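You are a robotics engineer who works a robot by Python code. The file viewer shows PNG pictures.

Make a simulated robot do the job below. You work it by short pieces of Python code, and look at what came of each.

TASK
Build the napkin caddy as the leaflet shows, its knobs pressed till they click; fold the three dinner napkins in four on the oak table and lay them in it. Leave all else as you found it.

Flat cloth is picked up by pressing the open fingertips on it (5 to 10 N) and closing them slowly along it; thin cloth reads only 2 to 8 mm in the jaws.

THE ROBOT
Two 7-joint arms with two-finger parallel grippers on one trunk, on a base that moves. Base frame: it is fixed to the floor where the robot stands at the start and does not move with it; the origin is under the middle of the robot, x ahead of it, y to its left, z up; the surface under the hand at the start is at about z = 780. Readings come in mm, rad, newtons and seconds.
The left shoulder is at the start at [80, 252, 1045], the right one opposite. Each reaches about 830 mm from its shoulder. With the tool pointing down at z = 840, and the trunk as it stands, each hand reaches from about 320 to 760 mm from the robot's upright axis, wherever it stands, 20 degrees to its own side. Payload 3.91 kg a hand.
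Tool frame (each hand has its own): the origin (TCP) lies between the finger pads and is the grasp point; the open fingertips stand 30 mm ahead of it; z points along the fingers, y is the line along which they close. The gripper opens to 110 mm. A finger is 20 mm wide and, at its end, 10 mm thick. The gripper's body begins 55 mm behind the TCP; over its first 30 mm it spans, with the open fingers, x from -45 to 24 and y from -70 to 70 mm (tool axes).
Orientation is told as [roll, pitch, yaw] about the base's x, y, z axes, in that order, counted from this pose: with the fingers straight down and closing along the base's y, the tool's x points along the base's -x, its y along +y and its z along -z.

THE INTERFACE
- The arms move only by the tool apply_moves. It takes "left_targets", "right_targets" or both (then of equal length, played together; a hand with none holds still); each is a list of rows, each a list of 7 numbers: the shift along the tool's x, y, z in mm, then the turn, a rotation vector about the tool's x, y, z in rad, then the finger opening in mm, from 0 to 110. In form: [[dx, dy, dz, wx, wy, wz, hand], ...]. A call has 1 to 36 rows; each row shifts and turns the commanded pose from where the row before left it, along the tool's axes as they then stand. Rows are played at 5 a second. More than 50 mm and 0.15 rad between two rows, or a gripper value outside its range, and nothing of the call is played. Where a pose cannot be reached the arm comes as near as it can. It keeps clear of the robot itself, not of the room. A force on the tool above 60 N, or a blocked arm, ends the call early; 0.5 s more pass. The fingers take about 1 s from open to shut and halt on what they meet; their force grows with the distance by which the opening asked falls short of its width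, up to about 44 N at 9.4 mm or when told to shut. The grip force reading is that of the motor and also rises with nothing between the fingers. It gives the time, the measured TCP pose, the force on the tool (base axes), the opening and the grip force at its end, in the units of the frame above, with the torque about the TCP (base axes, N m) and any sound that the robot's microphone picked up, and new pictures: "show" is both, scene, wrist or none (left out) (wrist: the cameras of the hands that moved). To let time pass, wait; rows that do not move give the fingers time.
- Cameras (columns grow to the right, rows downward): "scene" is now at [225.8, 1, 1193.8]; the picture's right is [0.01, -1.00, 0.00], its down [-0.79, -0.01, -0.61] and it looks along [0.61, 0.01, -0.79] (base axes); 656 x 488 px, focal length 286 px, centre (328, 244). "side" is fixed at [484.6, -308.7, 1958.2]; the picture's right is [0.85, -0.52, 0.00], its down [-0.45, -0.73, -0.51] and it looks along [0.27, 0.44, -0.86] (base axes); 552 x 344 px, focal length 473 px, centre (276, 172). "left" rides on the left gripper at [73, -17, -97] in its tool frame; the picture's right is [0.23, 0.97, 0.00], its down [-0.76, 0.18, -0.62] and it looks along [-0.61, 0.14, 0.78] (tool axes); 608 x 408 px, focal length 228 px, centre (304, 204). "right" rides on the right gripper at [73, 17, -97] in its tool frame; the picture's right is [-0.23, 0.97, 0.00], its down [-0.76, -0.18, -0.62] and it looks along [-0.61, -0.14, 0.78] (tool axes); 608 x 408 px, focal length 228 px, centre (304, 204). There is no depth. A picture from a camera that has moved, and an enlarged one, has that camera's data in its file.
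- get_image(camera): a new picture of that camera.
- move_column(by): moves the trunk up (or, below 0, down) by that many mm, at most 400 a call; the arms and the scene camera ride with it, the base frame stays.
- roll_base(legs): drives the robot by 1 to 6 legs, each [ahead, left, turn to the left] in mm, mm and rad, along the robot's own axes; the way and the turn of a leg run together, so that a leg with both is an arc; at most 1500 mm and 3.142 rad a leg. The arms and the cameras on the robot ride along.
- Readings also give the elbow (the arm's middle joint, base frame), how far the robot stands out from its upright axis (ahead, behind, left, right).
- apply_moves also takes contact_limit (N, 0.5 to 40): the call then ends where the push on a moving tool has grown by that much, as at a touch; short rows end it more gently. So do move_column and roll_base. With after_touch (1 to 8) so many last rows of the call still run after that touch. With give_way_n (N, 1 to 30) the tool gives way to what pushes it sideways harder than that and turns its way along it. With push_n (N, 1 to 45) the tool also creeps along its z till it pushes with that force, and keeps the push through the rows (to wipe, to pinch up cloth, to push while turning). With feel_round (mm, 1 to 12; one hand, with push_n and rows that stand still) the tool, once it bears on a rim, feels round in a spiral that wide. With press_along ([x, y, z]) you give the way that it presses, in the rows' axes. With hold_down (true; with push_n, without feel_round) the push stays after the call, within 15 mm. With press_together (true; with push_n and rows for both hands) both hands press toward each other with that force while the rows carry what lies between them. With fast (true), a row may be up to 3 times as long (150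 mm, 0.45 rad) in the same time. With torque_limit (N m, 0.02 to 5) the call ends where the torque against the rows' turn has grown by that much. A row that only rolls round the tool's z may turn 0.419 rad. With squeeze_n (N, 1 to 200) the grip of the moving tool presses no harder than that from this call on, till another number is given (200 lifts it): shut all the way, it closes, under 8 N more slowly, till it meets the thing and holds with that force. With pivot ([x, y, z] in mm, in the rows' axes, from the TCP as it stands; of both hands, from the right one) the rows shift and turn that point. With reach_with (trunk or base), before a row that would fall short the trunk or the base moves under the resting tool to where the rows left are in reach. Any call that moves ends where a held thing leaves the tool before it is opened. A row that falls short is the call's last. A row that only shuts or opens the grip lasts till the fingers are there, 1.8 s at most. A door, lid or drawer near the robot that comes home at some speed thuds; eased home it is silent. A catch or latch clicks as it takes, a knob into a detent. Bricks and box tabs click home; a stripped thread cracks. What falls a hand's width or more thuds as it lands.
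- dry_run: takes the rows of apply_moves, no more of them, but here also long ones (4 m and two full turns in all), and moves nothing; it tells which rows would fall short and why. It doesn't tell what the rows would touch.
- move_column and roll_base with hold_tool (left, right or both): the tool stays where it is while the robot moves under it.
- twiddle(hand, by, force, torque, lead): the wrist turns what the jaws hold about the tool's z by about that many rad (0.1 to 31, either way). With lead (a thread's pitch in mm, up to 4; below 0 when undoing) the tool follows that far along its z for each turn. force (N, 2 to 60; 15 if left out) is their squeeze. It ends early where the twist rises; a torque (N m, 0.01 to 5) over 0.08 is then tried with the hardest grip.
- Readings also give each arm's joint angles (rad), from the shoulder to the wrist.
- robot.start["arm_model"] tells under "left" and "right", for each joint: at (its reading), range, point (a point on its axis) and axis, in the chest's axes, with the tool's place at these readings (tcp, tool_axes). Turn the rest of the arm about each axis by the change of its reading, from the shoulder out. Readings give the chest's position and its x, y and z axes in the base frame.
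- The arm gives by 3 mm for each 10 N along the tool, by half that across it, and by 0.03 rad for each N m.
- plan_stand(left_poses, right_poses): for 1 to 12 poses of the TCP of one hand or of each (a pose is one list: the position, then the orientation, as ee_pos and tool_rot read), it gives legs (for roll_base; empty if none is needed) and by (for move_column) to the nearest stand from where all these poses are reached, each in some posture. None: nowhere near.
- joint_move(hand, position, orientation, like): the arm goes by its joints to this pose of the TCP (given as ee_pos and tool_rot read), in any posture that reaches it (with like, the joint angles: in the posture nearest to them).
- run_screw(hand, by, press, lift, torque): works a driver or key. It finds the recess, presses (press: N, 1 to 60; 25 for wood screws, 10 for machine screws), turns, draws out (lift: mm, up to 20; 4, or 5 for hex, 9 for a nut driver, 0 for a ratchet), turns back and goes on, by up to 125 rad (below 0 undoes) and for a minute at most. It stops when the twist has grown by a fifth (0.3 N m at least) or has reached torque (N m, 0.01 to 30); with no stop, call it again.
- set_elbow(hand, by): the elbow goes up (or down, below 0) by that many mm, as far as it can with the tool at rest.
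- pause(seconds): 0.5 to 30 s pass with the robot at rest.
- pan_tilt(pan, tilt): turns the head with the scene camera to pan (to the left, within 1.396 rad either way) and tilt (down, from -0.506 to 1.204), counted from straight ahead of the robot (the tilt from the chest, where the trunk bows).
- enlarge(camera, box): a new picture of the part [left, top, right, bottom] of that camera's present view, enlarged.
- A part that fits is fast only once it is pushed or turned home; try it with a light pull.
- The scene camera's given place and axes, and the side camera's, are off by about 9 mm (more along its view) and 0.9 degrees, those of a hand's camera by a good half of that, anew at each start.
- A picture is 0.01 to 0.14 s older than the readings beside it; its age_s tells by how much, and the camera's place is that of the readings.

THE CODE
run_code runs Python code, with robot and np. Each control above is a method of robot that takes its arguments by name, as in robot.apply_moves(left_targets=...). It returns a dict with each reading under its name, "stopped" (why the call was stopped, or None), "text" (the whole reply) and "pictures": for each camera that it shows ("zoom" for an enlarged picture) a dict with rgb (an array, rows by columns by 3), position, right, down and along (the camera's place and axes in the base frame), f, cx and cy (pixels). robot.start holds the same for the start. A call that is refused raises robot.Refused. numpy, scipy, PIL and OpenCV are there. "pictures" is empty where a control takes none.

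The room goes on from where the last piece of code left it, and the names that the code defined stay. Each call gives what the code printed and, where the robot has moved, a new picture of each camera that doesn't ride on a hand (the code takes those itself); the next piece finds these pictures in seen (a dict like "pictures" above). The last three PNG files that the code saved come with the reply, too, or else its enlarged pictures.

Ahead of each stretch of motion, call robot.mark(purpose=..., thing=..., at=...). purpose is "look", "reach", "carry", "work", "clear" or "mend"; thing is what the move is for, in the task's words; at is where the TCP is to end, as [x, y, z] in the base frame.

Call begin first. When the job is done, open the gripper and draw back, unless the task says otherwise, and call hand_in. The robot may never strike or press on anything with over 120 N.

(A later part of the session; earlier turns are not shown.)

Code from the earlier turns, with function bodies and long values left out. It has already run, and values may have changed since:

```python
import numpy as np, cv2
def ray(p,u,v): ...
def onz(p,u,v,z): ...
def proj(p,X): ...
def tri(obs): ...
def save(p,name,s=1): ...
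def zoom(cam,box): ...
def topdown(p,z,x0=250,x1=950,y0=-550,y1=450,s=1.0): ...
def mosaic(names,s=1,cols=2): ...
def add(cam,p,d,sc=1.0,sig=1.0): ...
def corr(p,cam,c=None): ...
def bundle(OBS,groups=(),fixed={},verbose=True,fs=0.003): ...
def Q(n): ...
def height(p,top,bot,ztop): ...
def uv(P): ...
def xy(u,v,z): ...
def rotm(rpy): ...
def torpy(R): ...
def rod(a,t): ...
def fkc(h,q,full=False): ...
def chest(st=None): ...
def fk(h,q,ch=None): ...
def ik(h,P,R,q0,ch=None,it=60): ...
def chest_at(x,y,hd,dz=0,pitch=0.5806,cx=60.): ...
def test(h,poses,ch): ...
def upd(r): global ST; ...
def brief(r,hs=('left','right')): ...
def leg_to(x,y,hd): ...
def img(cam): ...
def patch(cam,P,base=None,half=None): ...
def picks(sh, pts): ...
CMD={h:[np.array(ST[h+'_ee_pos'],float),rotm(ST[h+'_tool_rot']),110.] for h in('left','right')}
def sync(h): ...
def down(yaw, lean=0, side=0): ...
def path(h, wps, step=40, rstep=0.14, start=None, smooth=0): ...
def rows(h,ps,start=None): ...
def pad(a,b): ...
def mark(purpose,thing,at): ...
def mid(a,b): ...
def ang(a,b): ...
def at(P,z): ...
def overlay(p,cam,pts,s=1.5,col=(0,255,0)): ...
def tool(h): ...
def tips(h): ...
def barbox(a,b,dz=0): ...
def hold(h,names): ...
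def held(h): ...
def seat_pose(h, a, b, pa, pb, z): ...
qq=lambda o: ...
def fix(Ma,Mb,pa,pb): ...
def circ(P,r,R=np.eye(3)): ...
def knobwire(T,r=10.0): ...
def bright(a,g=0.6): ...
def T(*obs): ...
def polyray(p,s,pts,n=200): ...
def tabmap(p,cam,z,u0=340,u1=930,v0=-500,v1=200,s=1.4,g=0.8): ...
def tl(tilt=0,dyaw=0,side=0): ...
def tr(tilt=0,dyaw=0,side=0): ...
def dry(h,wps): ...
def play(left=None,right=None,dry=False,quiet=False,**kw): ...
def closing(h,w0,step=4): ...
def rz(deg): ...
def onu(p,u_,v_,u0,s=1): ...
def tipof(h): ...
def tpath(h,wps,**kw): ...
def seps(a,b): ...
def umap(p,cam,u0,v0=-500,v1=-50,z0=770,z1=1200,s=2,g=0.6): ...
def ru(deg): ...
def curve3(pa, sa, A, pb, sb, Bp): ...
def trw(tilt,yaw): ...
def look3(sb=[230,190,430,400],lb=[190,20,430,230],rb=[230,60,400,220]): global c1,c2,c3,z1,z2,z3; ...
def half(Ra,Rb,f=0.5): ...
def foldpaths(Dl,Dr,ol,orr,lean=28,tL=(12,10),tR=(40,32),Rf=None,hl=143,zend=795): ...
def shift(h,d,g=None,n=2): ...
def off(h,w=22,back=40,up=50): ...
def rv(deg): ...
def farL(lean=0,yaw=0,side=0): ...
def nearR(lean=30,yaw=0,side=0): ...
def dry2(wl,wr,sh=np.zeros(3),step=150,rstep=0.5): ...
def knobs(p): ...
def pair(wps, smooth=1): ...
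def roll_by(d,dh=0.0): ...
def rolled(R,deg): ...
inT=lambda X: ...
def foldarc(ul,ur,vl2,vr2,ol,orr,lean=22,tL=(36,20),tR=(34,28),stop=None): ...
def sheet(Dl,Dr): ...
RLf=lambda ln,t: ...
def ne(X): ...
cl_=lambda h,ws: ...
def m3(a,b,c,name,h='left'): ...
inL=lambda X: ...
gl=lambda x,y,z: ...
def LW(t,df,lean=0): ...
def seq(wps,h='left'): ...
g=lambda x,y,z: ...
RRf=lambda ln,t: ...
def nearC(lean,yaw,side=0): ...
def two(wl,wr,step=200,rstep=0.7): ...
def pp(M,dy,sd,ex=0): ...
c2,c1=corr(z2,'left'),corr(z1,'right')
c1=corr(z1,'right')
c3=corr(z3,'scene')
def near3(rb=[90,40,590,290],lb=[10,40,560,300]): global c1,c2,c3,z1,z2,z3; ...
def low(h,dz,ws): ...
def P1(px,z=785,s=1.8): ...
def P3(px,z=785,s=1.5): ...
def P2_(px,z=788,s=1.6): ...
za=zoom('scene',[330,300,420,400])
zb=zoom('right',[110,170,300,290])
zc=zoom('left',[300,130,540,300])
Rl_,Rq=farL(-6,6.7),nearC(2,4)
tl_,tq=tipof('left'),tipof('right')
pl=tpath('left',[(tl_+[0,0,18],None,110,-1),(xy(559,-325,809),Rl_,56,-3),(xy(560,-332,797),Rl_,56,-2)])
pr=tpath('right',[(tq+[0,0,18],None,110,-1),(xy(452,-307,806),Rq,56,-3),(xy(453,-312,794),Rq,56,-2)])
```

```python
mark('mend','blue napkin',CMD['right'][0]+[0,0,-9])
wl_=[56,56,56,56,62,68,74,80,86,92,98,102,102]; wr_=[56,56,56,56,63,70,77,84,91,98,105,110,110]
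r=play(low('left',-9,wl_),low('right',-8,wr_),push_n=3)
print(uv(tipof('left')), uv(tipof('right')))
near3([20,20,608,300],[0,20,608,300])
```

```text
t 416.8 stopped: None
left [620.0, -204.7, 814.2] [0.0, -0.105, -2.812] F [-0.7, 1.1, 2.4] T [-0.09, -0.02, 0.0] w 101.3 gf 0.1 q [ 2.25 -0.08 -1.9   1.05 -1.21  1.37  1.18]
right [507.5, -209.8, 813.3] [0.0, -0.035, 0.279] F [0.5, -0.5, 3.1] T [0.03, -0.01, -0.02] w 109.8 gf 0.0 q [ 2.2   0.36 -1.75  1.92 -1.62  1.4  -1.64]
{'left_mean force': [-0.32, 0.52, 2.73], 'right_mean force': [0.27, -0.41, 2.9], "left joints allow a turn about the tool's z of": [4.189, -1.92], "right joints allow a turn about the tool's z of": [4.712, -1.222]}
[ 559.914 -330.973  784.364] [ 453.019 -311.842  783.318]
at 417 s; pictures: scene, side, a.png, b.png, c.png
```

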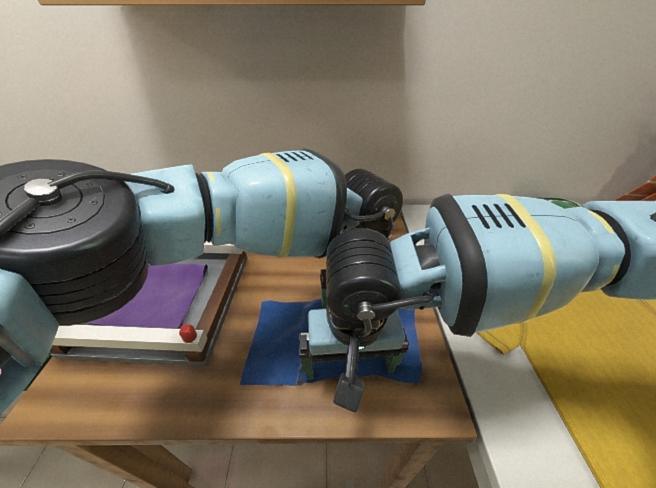

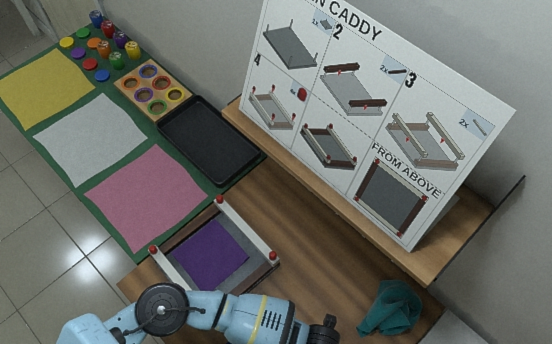

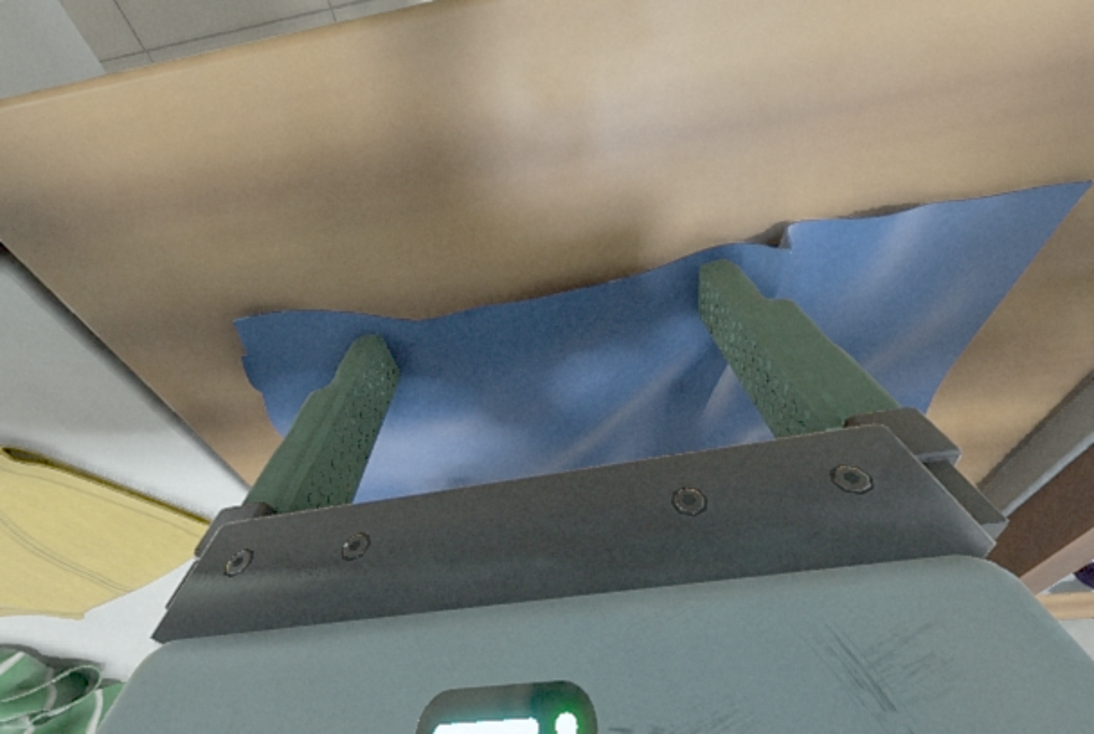

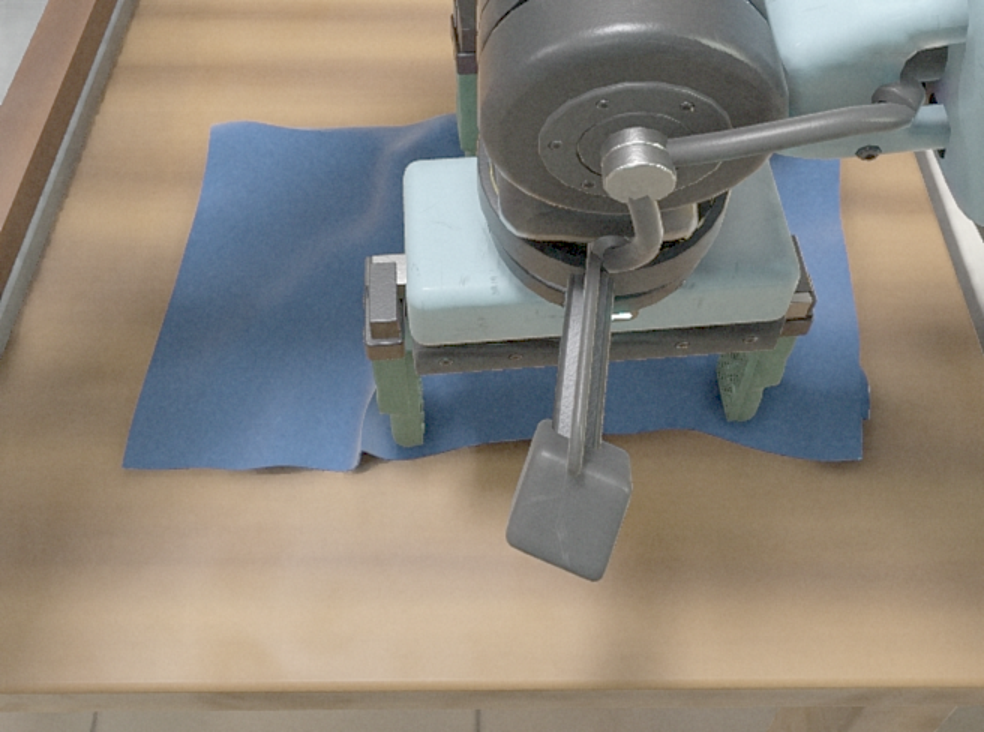

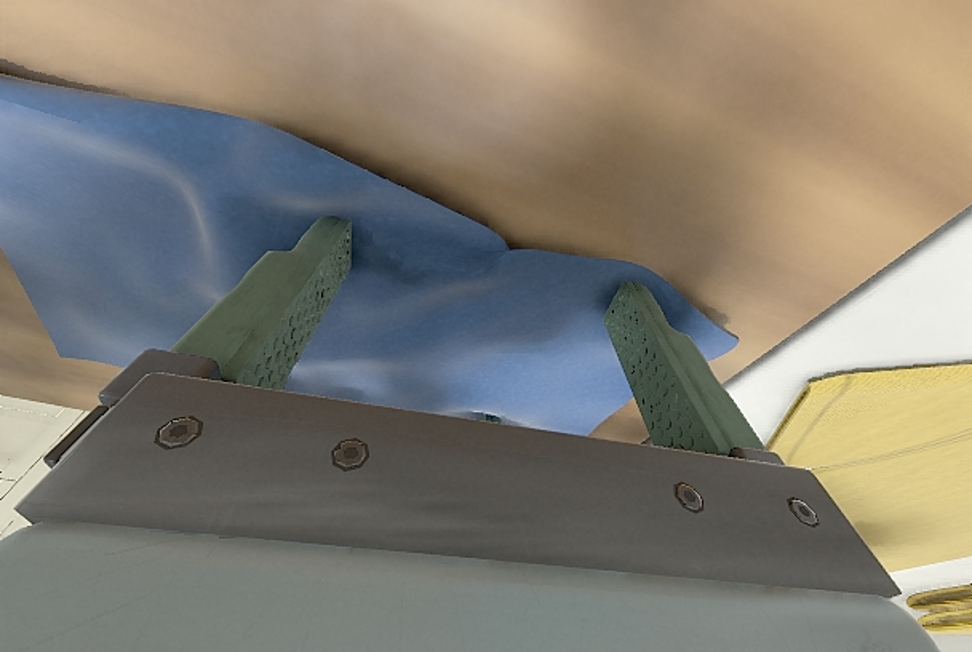

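```python
for p in [(1090,181),(234,321),(240,358),(790,225),(420,320),(640,272)]: print('right',p,P1(p))
for p in [(123,466),(212,127),(862,459),(870,418),(840,160),(355,470),(690,430),(530,440)]: print('scene',p,P3(p))
for p in [(738,342),(640,265),(510,248),(260,122),(0,75),(335,220),(630,288),(62,357)]: print('left',p,P2_(p))
za=zoom('scene',[330,330,430,400]); save(bright(za,0.5),'a.png',1.5)
zb=zoom('scene',[235,330,335,400]); save(bright(zb,0.5),'b.png',1.5)
zc=zoom('left',[200,60,520,280]); save(bright(zc,0.6),'c.png',1.5)
```

```text
right (1090, 181) [ 433. -146.  785.]
right (234, 321) [ 434. -409.  785.]
right (240, 358) [ 449. -417.  785.]
right (790, 225) [ 432. -227.  785.]
right (420, 320) [ 445. -346.  785.]
right (640, 272) [ 440. -271.  785.]
scene (123, 466) [ 433. -147.  785.]
scene (212, 127) [ 582. -152.  785.]
scene (862, 459) [ 435. -409.  785.]
scene (870, 418) [ 449. -416.  785.]
scene (840, 160) [ 564. -431.  785.]
scene (355, 470) [ 431. -229.  785.]
scene (690, 430) [ 445. -349.  785.]
scene (530, 440) [ 442. -291.  785.]
left (738, 342) [ 569. -443.  788.]
left (640, 265) [ 587. -379.  788.]
left (510, 248) [ 577. -333.  788.]
left (260, 122) [ 589. -253.  788.]
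left (0, 75) [ 577. -190.  788.]
left (335, 220) [ 566. -275.  788.]
left (630, 288) [ 577. -382.  788.]
left (62, 357) [ 444. -157.  788.]
at 417 s; pictures: a.png, b.png, c.png
```

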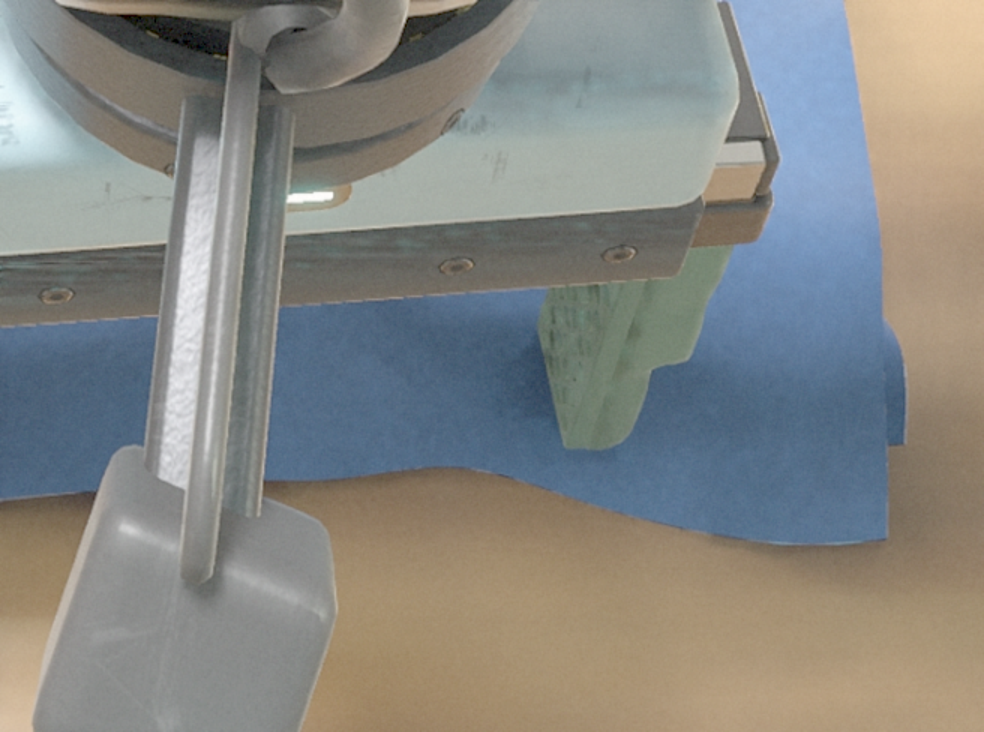

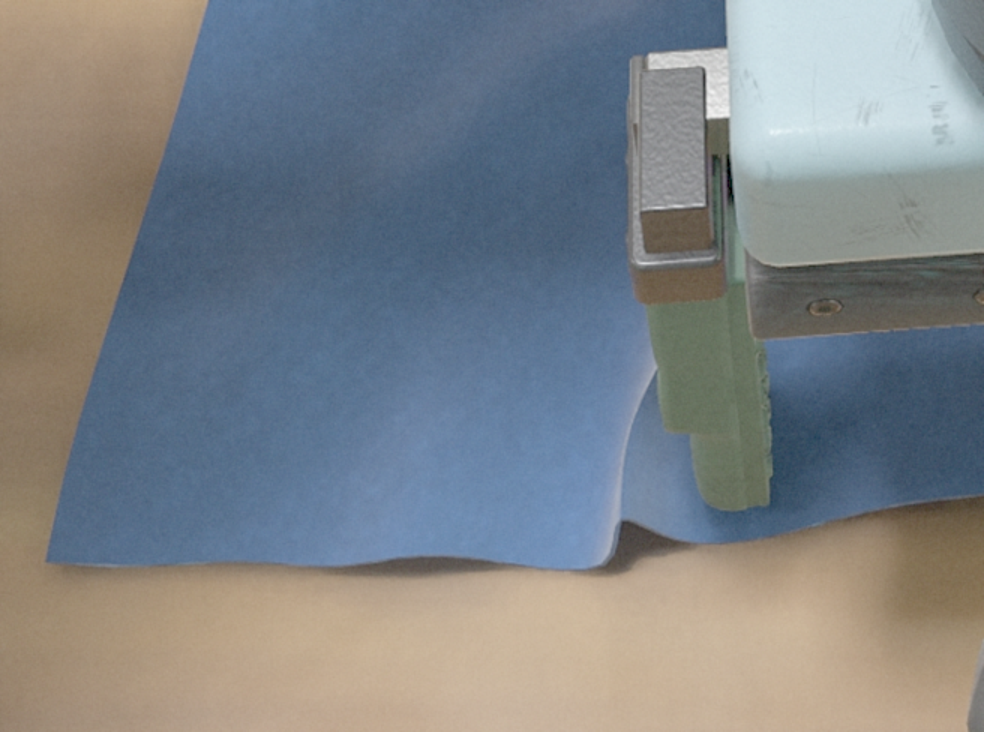

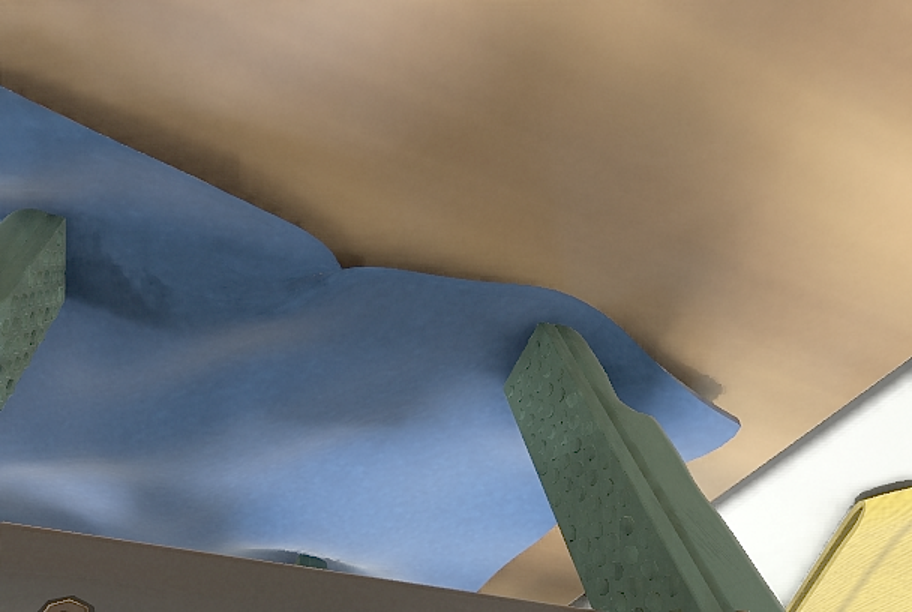

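```python
Rl_,Rq=farL(-6,-3),nearC(2,-3)
tl_,tq=tipof('left'),tipof('right')
pl=tpath('left',[(tl_+[0,0,18],None,102,-1),(xy(573,-300,808),Rl_,70,-3),(xy(574,-297,798),Rl_,70,-1)])
pr=tpath('right',[(tq+[0,0,18],None,110,-1),(xy(465,-286,806),Rq,70,-3),(xy(466,-284,796),Rq,70,-1)])
r=play(pl,pr,dry=True)
if 'every row' in r['text']:
    mark('reach','blue napkin',pr[-1][0])
    r=play(pl,pr)
    near3([20,20,608,300],[0,20,608,300])
```

```text
5 rows every row is in reach
t 418.2 stopped: None
left [627.3, -169.3, 826.2] [-0.005, -0.115, -2.985] F [0.1, -0.1, 0.1] T [0.0, 0.02, 0.01] w 69.7 gf 0.1 q [ 2.26 -0.02 -1.88  1.06 -1.22  1.42  0.96]
right [515.0, -179.6, 825.2] [-0.002, -0.028, 0.159] F [-0.1, 0.0, 0.4] T [0.0, -0.02, 0.0] w 69.4 gf 0.0 q [ 2.2   0.27 -1.72  1.8  -1.58  1.43 -1.55]
{"left joints allow a turn about the tool's z of": [4.014, -2.094], "right joints allow a turn about the tool's z of": [4.538, -1.396]}
at 418 s; pictures: scene, side, a.png, b.png, c.png
```

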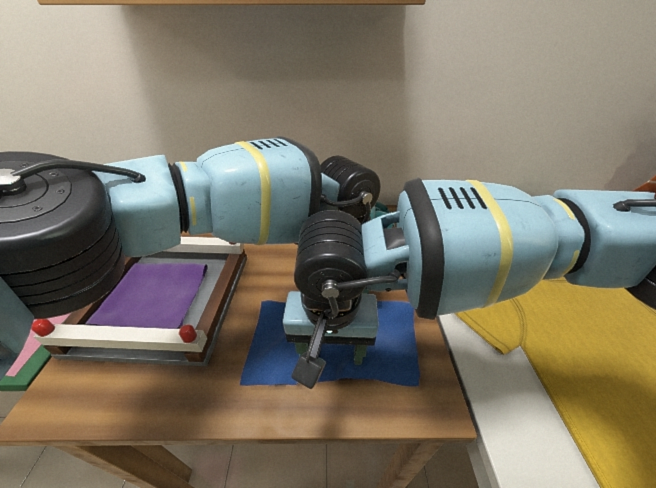

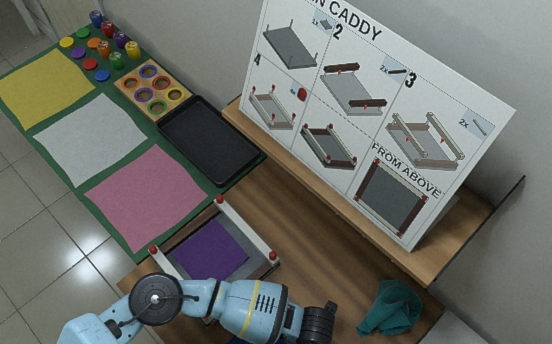

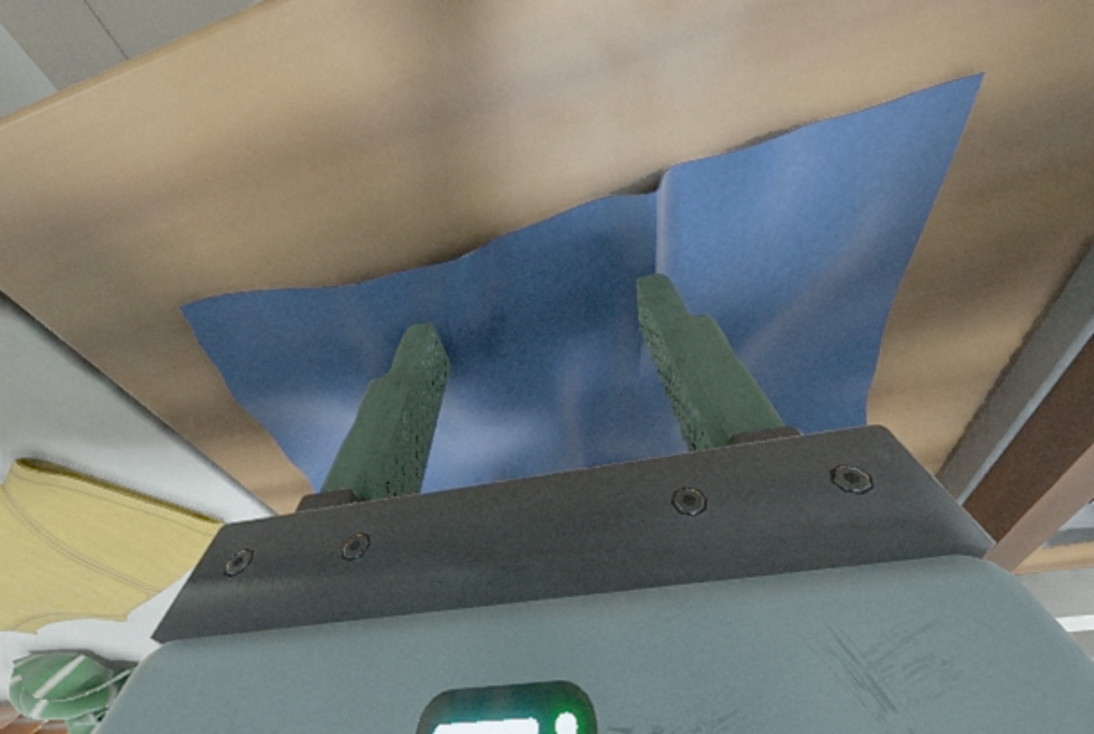

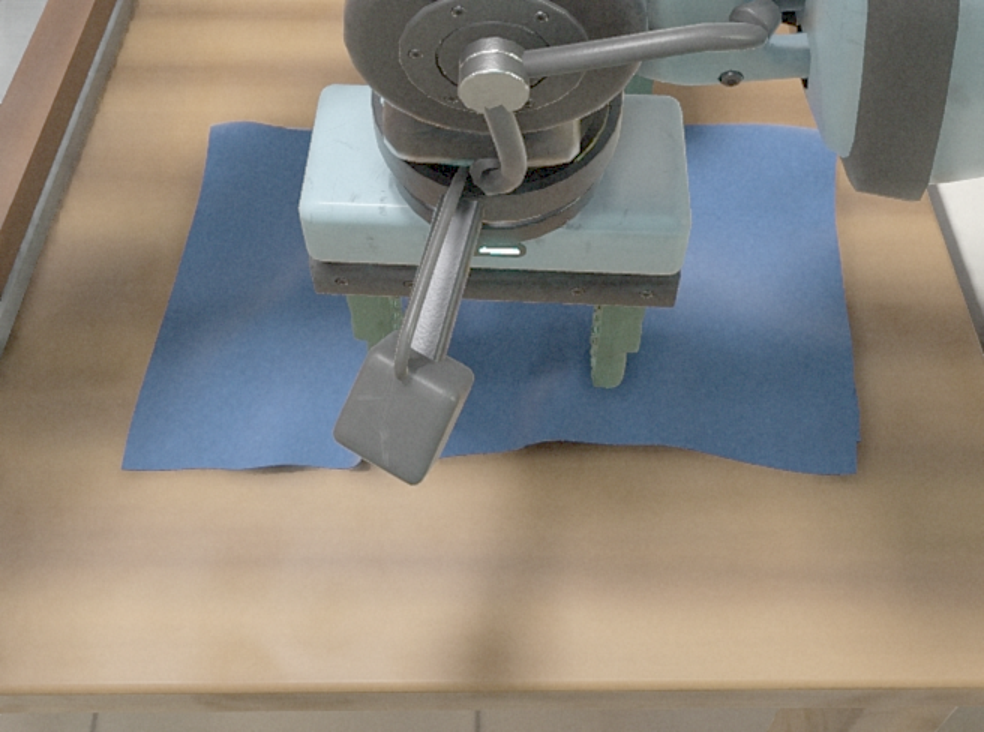

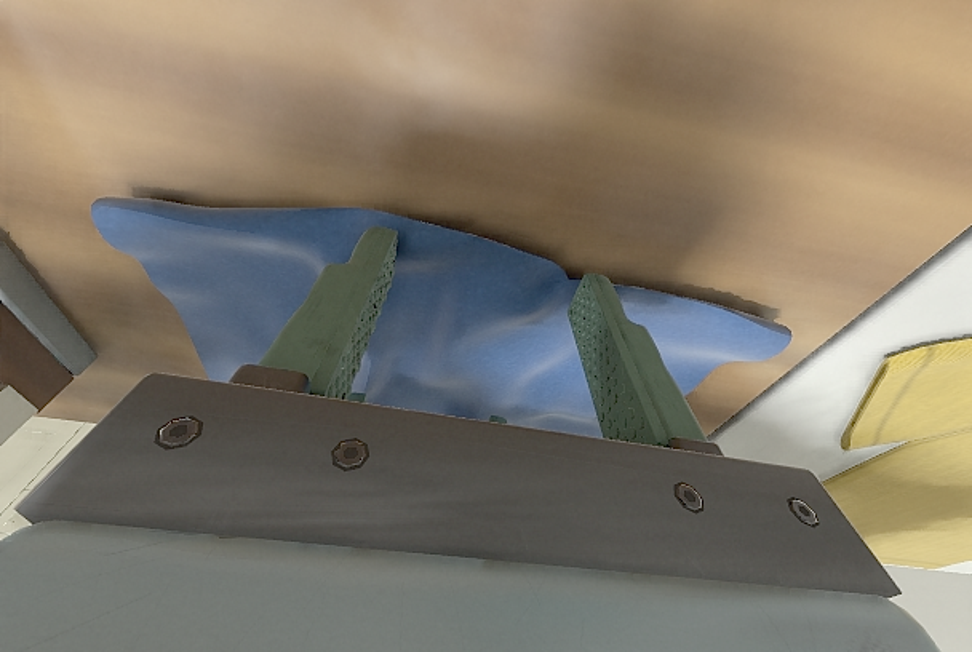

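```python
for p in [(982,73),(181,308),(662,175),(655,193),(460,260),(360,283),(560,213)]: print('right',p,P1(p))
for p in [(123,469),(210,127),(857,472),(860,441),(825,130),(700,125),(550,441),(670,445)]: print('scene',p,P3(p))
for p in [(92,205),(790,335),(370,208),(470,235),(568,277),(640,287)]: print('left',p,P2_(p),P2_(p,795))
print('fingers L',P2_((380,230),796),P2_((593,276),796))
print('fingers R',P1((420,326),795),P1((653,276),795))
print(uv(tipof('left')),uv(tipof('right')))
```

```text
right (982, 73) [ 434. -147.  785.]
right (181, 308) [ 431. -404.  785.]
right (662, 175) [ 435. -230.  785.]
right (655, 193) [ 440. -233.  785.]
right (460, 260) [ 443. -299.  785.]
right (360, 283) [ 440. -336.  785.]
right (560, 213) [ 437. -262.  785.]
scene (123, 469) [ 432. -147.  785.]
scene (210, 127) [ 582. -152.  785.]
scene (857, 472) [ 430. -406.  785.]
scene (860, 441) [ 441. -410.  785.]
scene (825, 130) [ 580. -428.  785.]
scene (700, 125) [ 583. -373.  785.]
scene (550, 441) [ 441. -299.  785.]
scene (670, 445) [ 440. -342.  785.]
left (92, 205) [ 571. -151.  788.] [ 576. -159.  795.]
left (790, 335) [ 564. -441.  788.] [ 569. -432.  795.]
left (370, 208) [ 590. -251.  788.] [ 594. -253.  795.]
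left (470, 235) [ 586. -288.  788.] [ 590. -288.  795.]
left (568, 277) [ 575. -330.  788.] [ 580. -328.  795.]
left (640, 287) [ 576. -361.  788.] [ 581. -357.  795.]
fingers L [ 587. -256.  796.] [ 583. -336.  796.]
fingers R [ 458. -319.  795.] [ 462. -238.  795.]
[ 574. -297.  798.] [ 466. -284.  796.]
at 418 s; pictures: none, as the robot has not moved
```

```python
Rl_,Rq=farL(-6,-5),nearC(2,-3)
pl=tpath('left',[(xy(573,-296,789),Rl_,70,-2)]); pr=tpath('right',[(xy(463,-283,787),Rq,70,-2)])
ws=[70,70,70]+list(range(66,29,-4))
pl+=[[pl[-1][0].copy(),Rl_,float(w)] for w in ws]; pr+=[[pr[-1][0].copy(),Rq,float(w)] for w in ws]
mark('reach','blue napkin',pr[-1][0])
r=play(pl,pr,push_n=9)
print(uv(tipof('left')), uv(tipof('right')))
near3([150,60,450,260],[120,60,480,280])
```

```text
t 442.0 stopped: None
left [624.1, -170.2, 813.5] [-0.002, -0.103, -3.018] F [-0.3, -0.7, 9.1] T [-0.19, -0.01, 0.01] w 30.3 gf 0.7 q [ 2.24 -0.01 -1.89  1.08 -1.25  1.4   0.94]
right [510.9, -179.3, 813.3] [0.002, -0.033, 0.159] F [0.8, 0.5, 8.2] T [-0.05, 0.02, 0.01] w 29.9 gf 0.0 q [ 2.18  0.27 -1.73  1.81 -1.61  1.42 -1.54]
{'left_mean force': [-0.04, -0.64, 9.09], 'right_mean force': [0.43, -0.17, 8.95], "left joints allow a turn about the tool's z of": [3.84, -2.094], "right joints allow a turn about the tool's z of": [4.538, -1.396]}
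[ 571.174 -297.47   783.664] [ 462.764 -282.868  783.318]
at 442 s; pictures: scene, side, a.png, b.png, c.png
```

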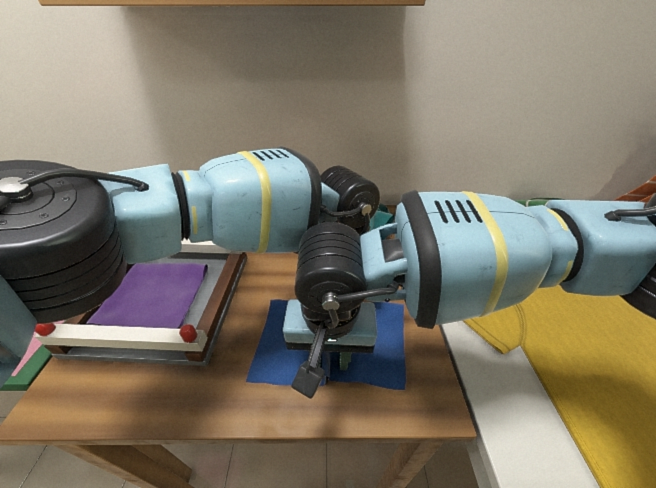

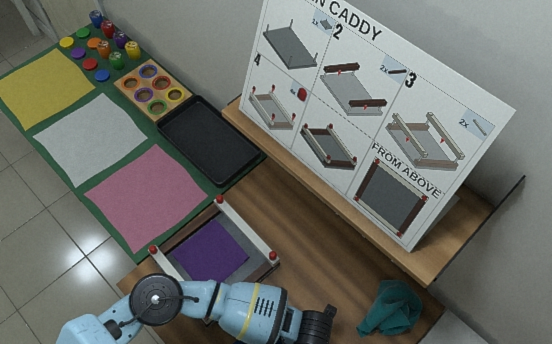

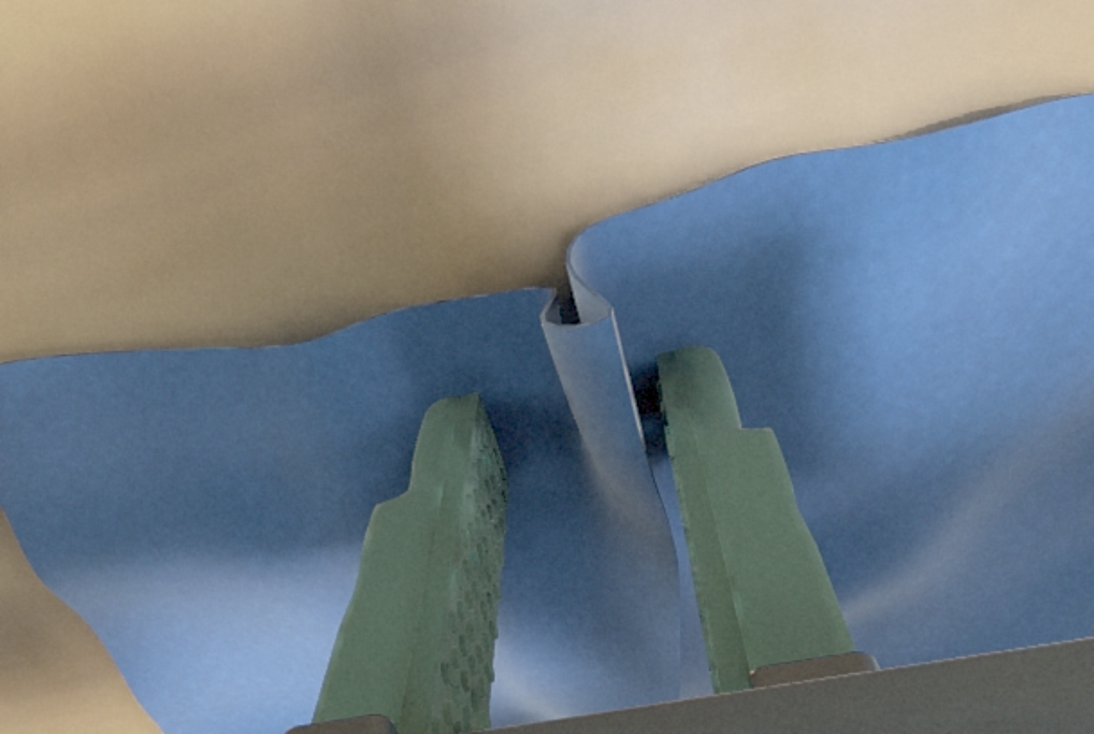

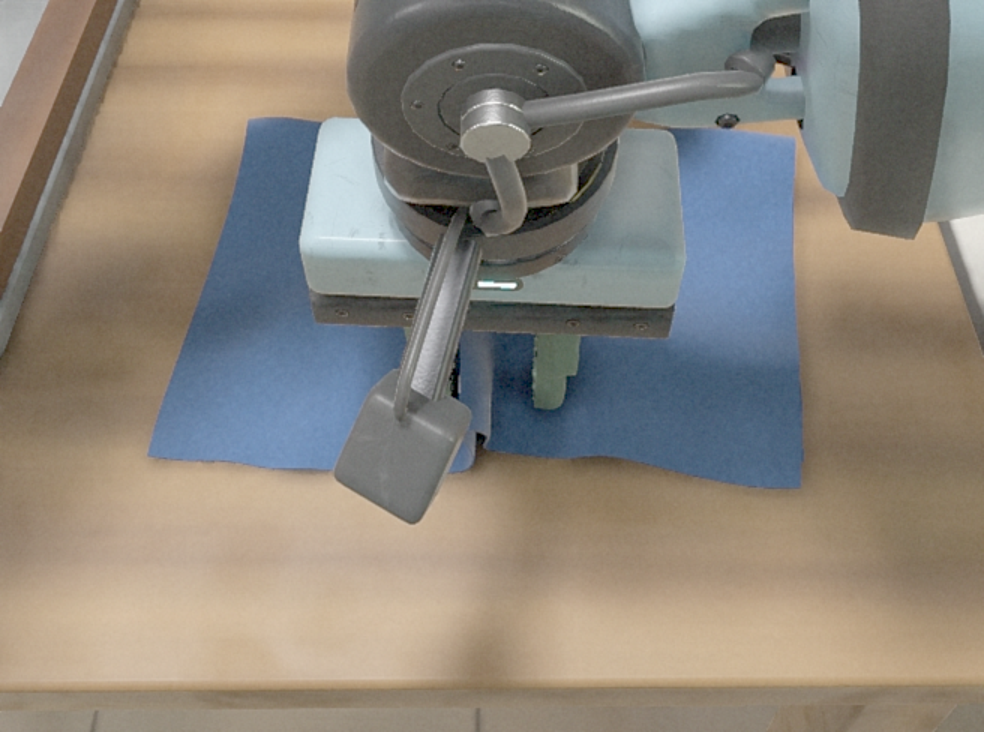

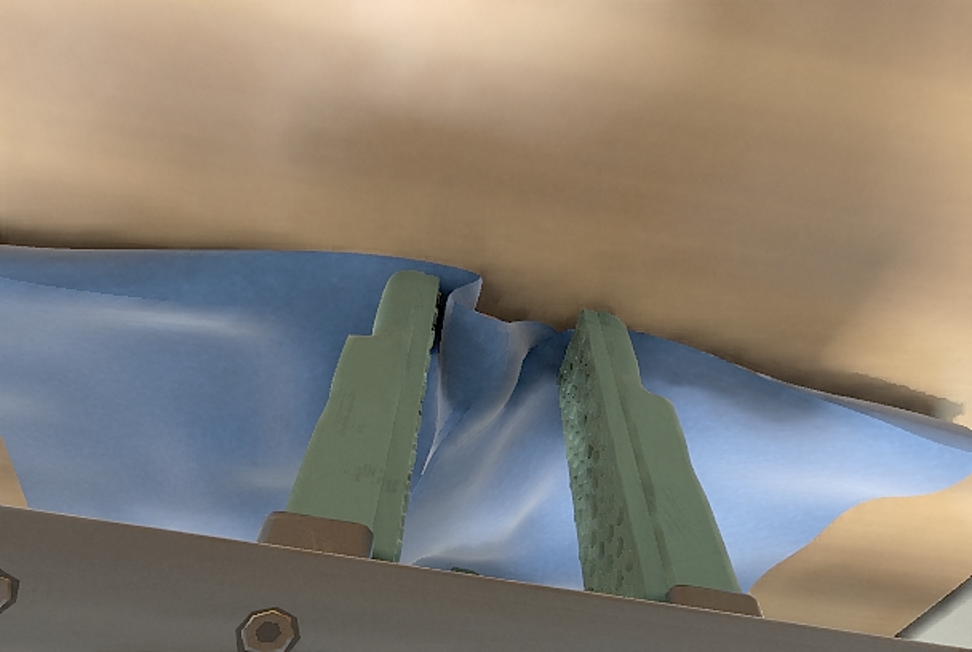

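```python
za=zoom('right',[270,105,360,175]); save(bright(za,0.5),'a.png',1.5)
zb=zoom('scene',[305,355,355,395]); save(bright(zb,0.45),'b.png',1.2)
zc=zoom('left',[255,145,365,235]); save(bright(zc,0.55),'c.png',1.5)
```

```text
at 442 s; pictures: a.png, b.png, c.png
```

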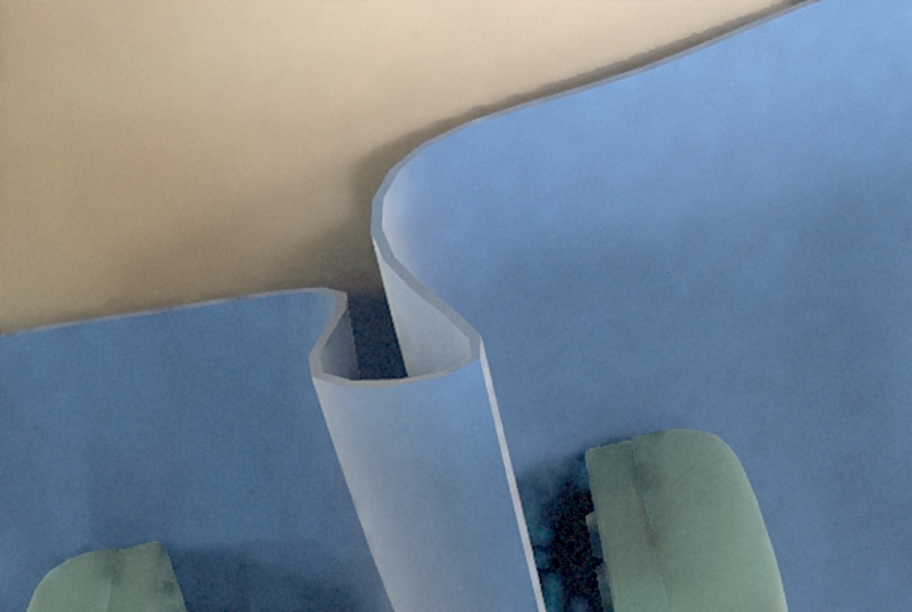

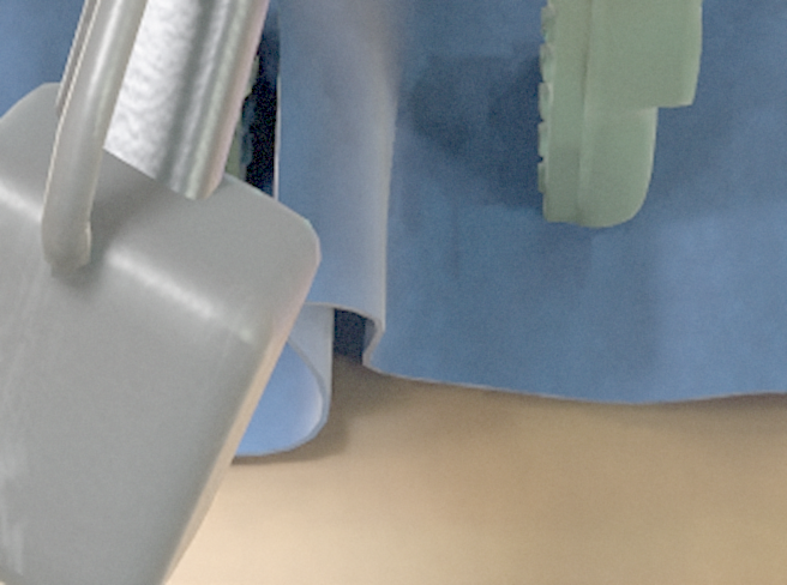

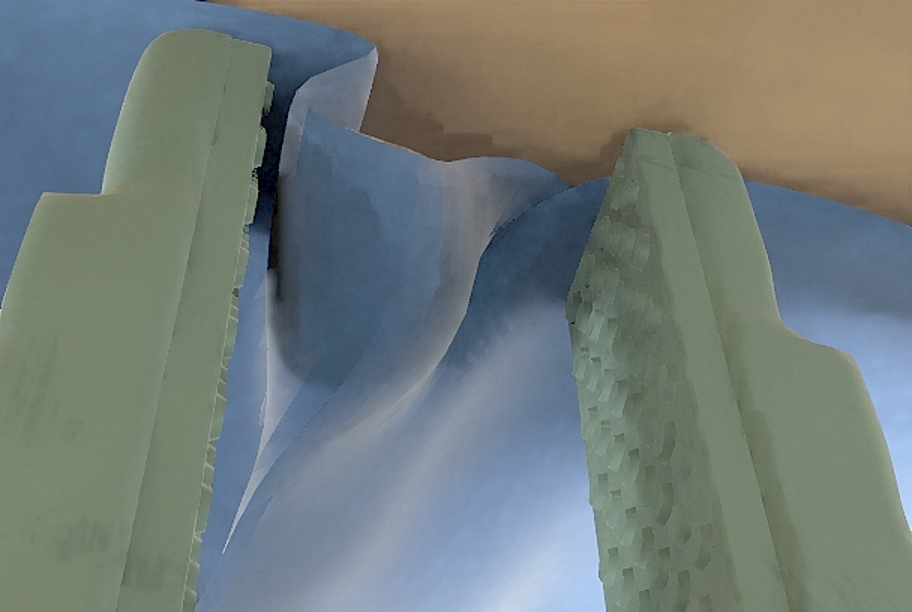

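```python
ca=corr(za,'right'); cb=corr(zb,'scene')
print(uv(ca['position']).round(0),uv(cb['position']).round(0))
prs={'rbase':((343,292),(366,362)),'rtop':((312,372),(385,325)),'lwall':((376,215),(329,400)),'rfinger_in':((160,543),(545,220)),'lower':((365,293),(348,360))}
for k,(p,q) in prs.items():
    o1,d1=ray(ca,p[0]/1.5,p[1]/1.5); o2,d2=ray(cb,q[0]/1.2,q[1]/1.2)
    print(k,[ (uv(o1+d1*(z-o1[2])/d1[2])[:2].round(1).tolist(),uv(o2+d2*(z-o2[2])/d2[2])[:2].round(1).tolist()) for z in (784,800)])
zd=zoom('right',[170,120,370,255]); 
im=zd['rgb'].astype(float); g_=im.mean(2); lo,hi=np.percentile(g_,[2,80]); 
save(np.clip((im-lo*0.7)/(hi-lo*0.7)*255,0,255).astype(np.uint8),'a.png',1.6)
ze=zoom('scene',[300,345,410,400]); im=ze['rgb'].astype(float); g_=im.mean(2); lo,hi=np.percentile(g_,[2,70]);
save(np.clip((im-lo*0.7)/(hi-lo*0.7)*255,0,255).astype(np.uint8),'b.png',1.6)
zf=zoom('left',[250,160,380,260]); save(bright(zf,0.7),'c.png',1.5)
```

```text
[ 385. -259.  910.] [ 250. -274. 1210.]
rbase [([440.0, -274.6], [439.2, -274.8]), ([433.0, -272.7], [432.0, -274.8])]
rtop [([445.0, -278.4], [442.9, -276.7]), ([437.3, -275.9], [435.6, -276.6])]
lwall [([435.6, -271.0], [435.4, -271.1]), ([429.1, -269.5], [428.4, -271.2])]
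rfinger_in [([454.7, -293.0], [453.7, -293.3]), ([445.8, -288.7], [446.0, -292.6])]
lower [([440.5, -273.2], [439.4, -273.0]), ([433.4, -271.4], [432.2, -273.0])]
at 442 s; pictures: a.png, b.png, c.png
```

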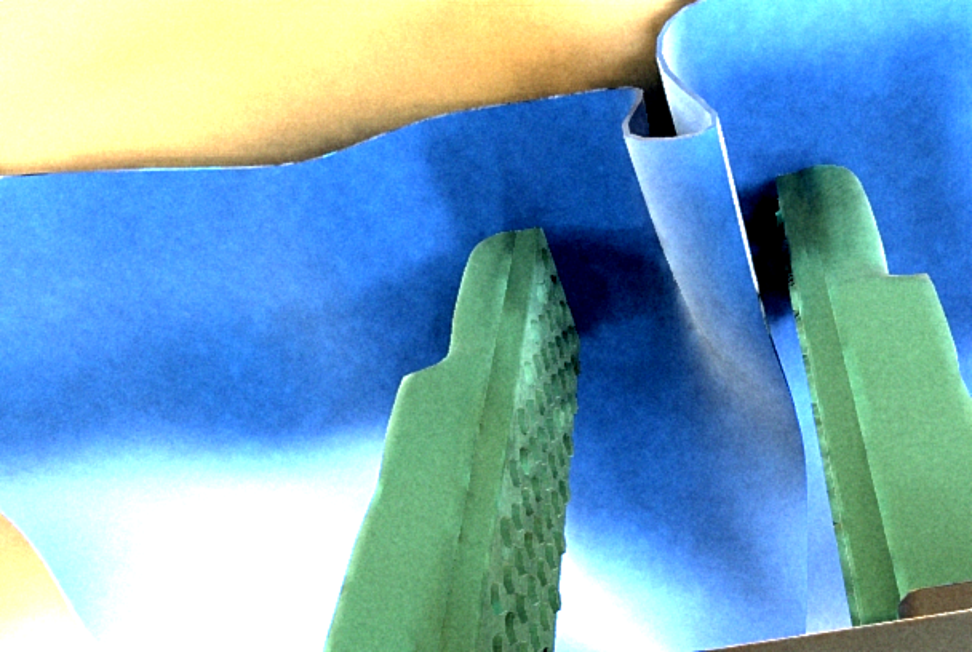

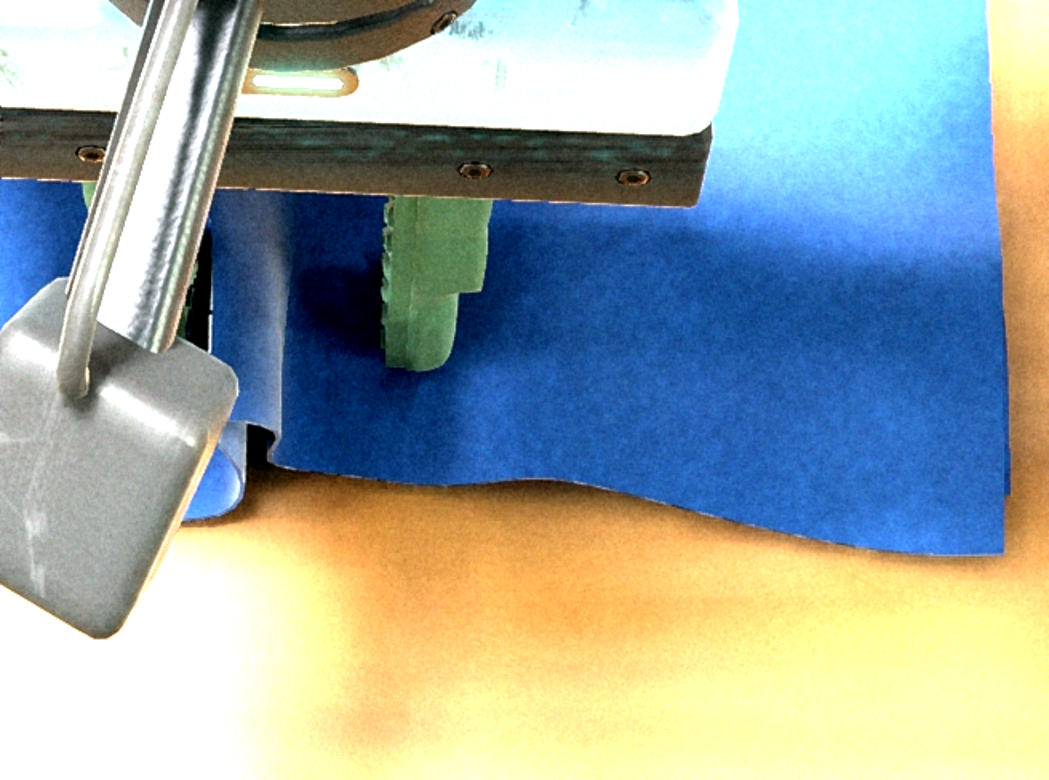

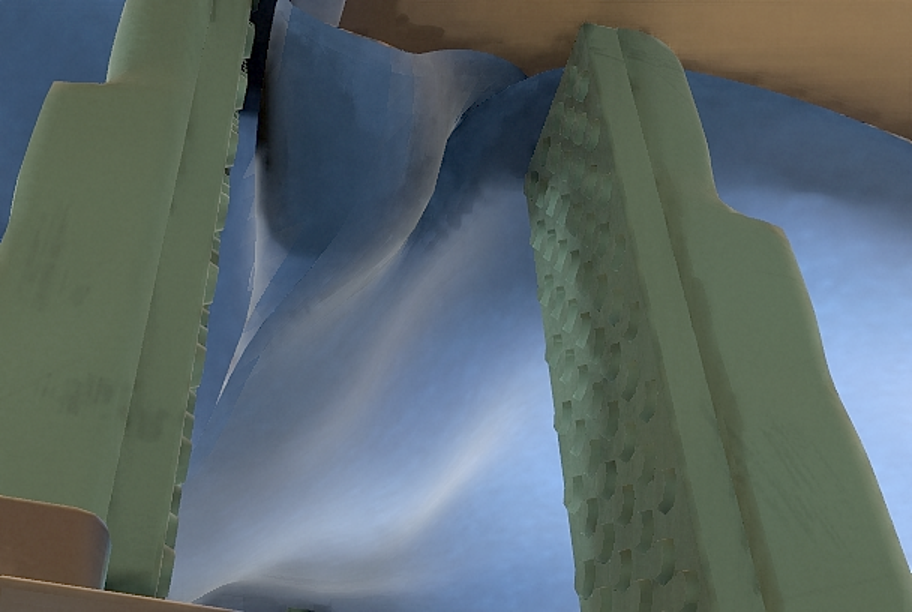

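```python
ws=[26,22,18,14]
r=play(cl_('left',ws),cl_('right',ws),push_n=10)
za=zoom('right',[250,100,380,200]); save(bright(za,0.5),'a.png',1.5)
zb=zoom('scene',[300,350,360,395]); save(bright(zb,0.45),'b.png',1.2)
zc=zoom('left',[245,140,375,240]); save(bright(zc,0.55),'c.png',1.5)
```

```text
t 444.0 stopped: None
left [624.6, -169.3, 813.3] [-0.002, -0.103, -3.014] F [-0.1, -0.4, 9.6] T [0.01, -0.04, 0.01] w 14.3 gf 1.1 q [ 2.24 -0.01 -1.89  1.08 -1.25  1.4   0.94]
right [511.0, -179.6, 813.3] [0.0, -0.038, 0.155] F [1.1, -1.6, 10.6] T [-0.09, 0.0, 0.0] w 13.6 gf 1.8 q [ 2.18  0.27 -1.73  1.81 -1.62  1.42 -1.53]
{'left_mean force': [-0.22, -0.24, 10.02], 'right_mean force': [0.51, -1.05, 9.99], "left joints allow a turn about the tool's z of": [3.84, -2.094], "right joints allow a turn about the tool's z of": [4.538, -1.396]}
at 444 s; pictures: scene, side, a.png, b.png, c.png
```

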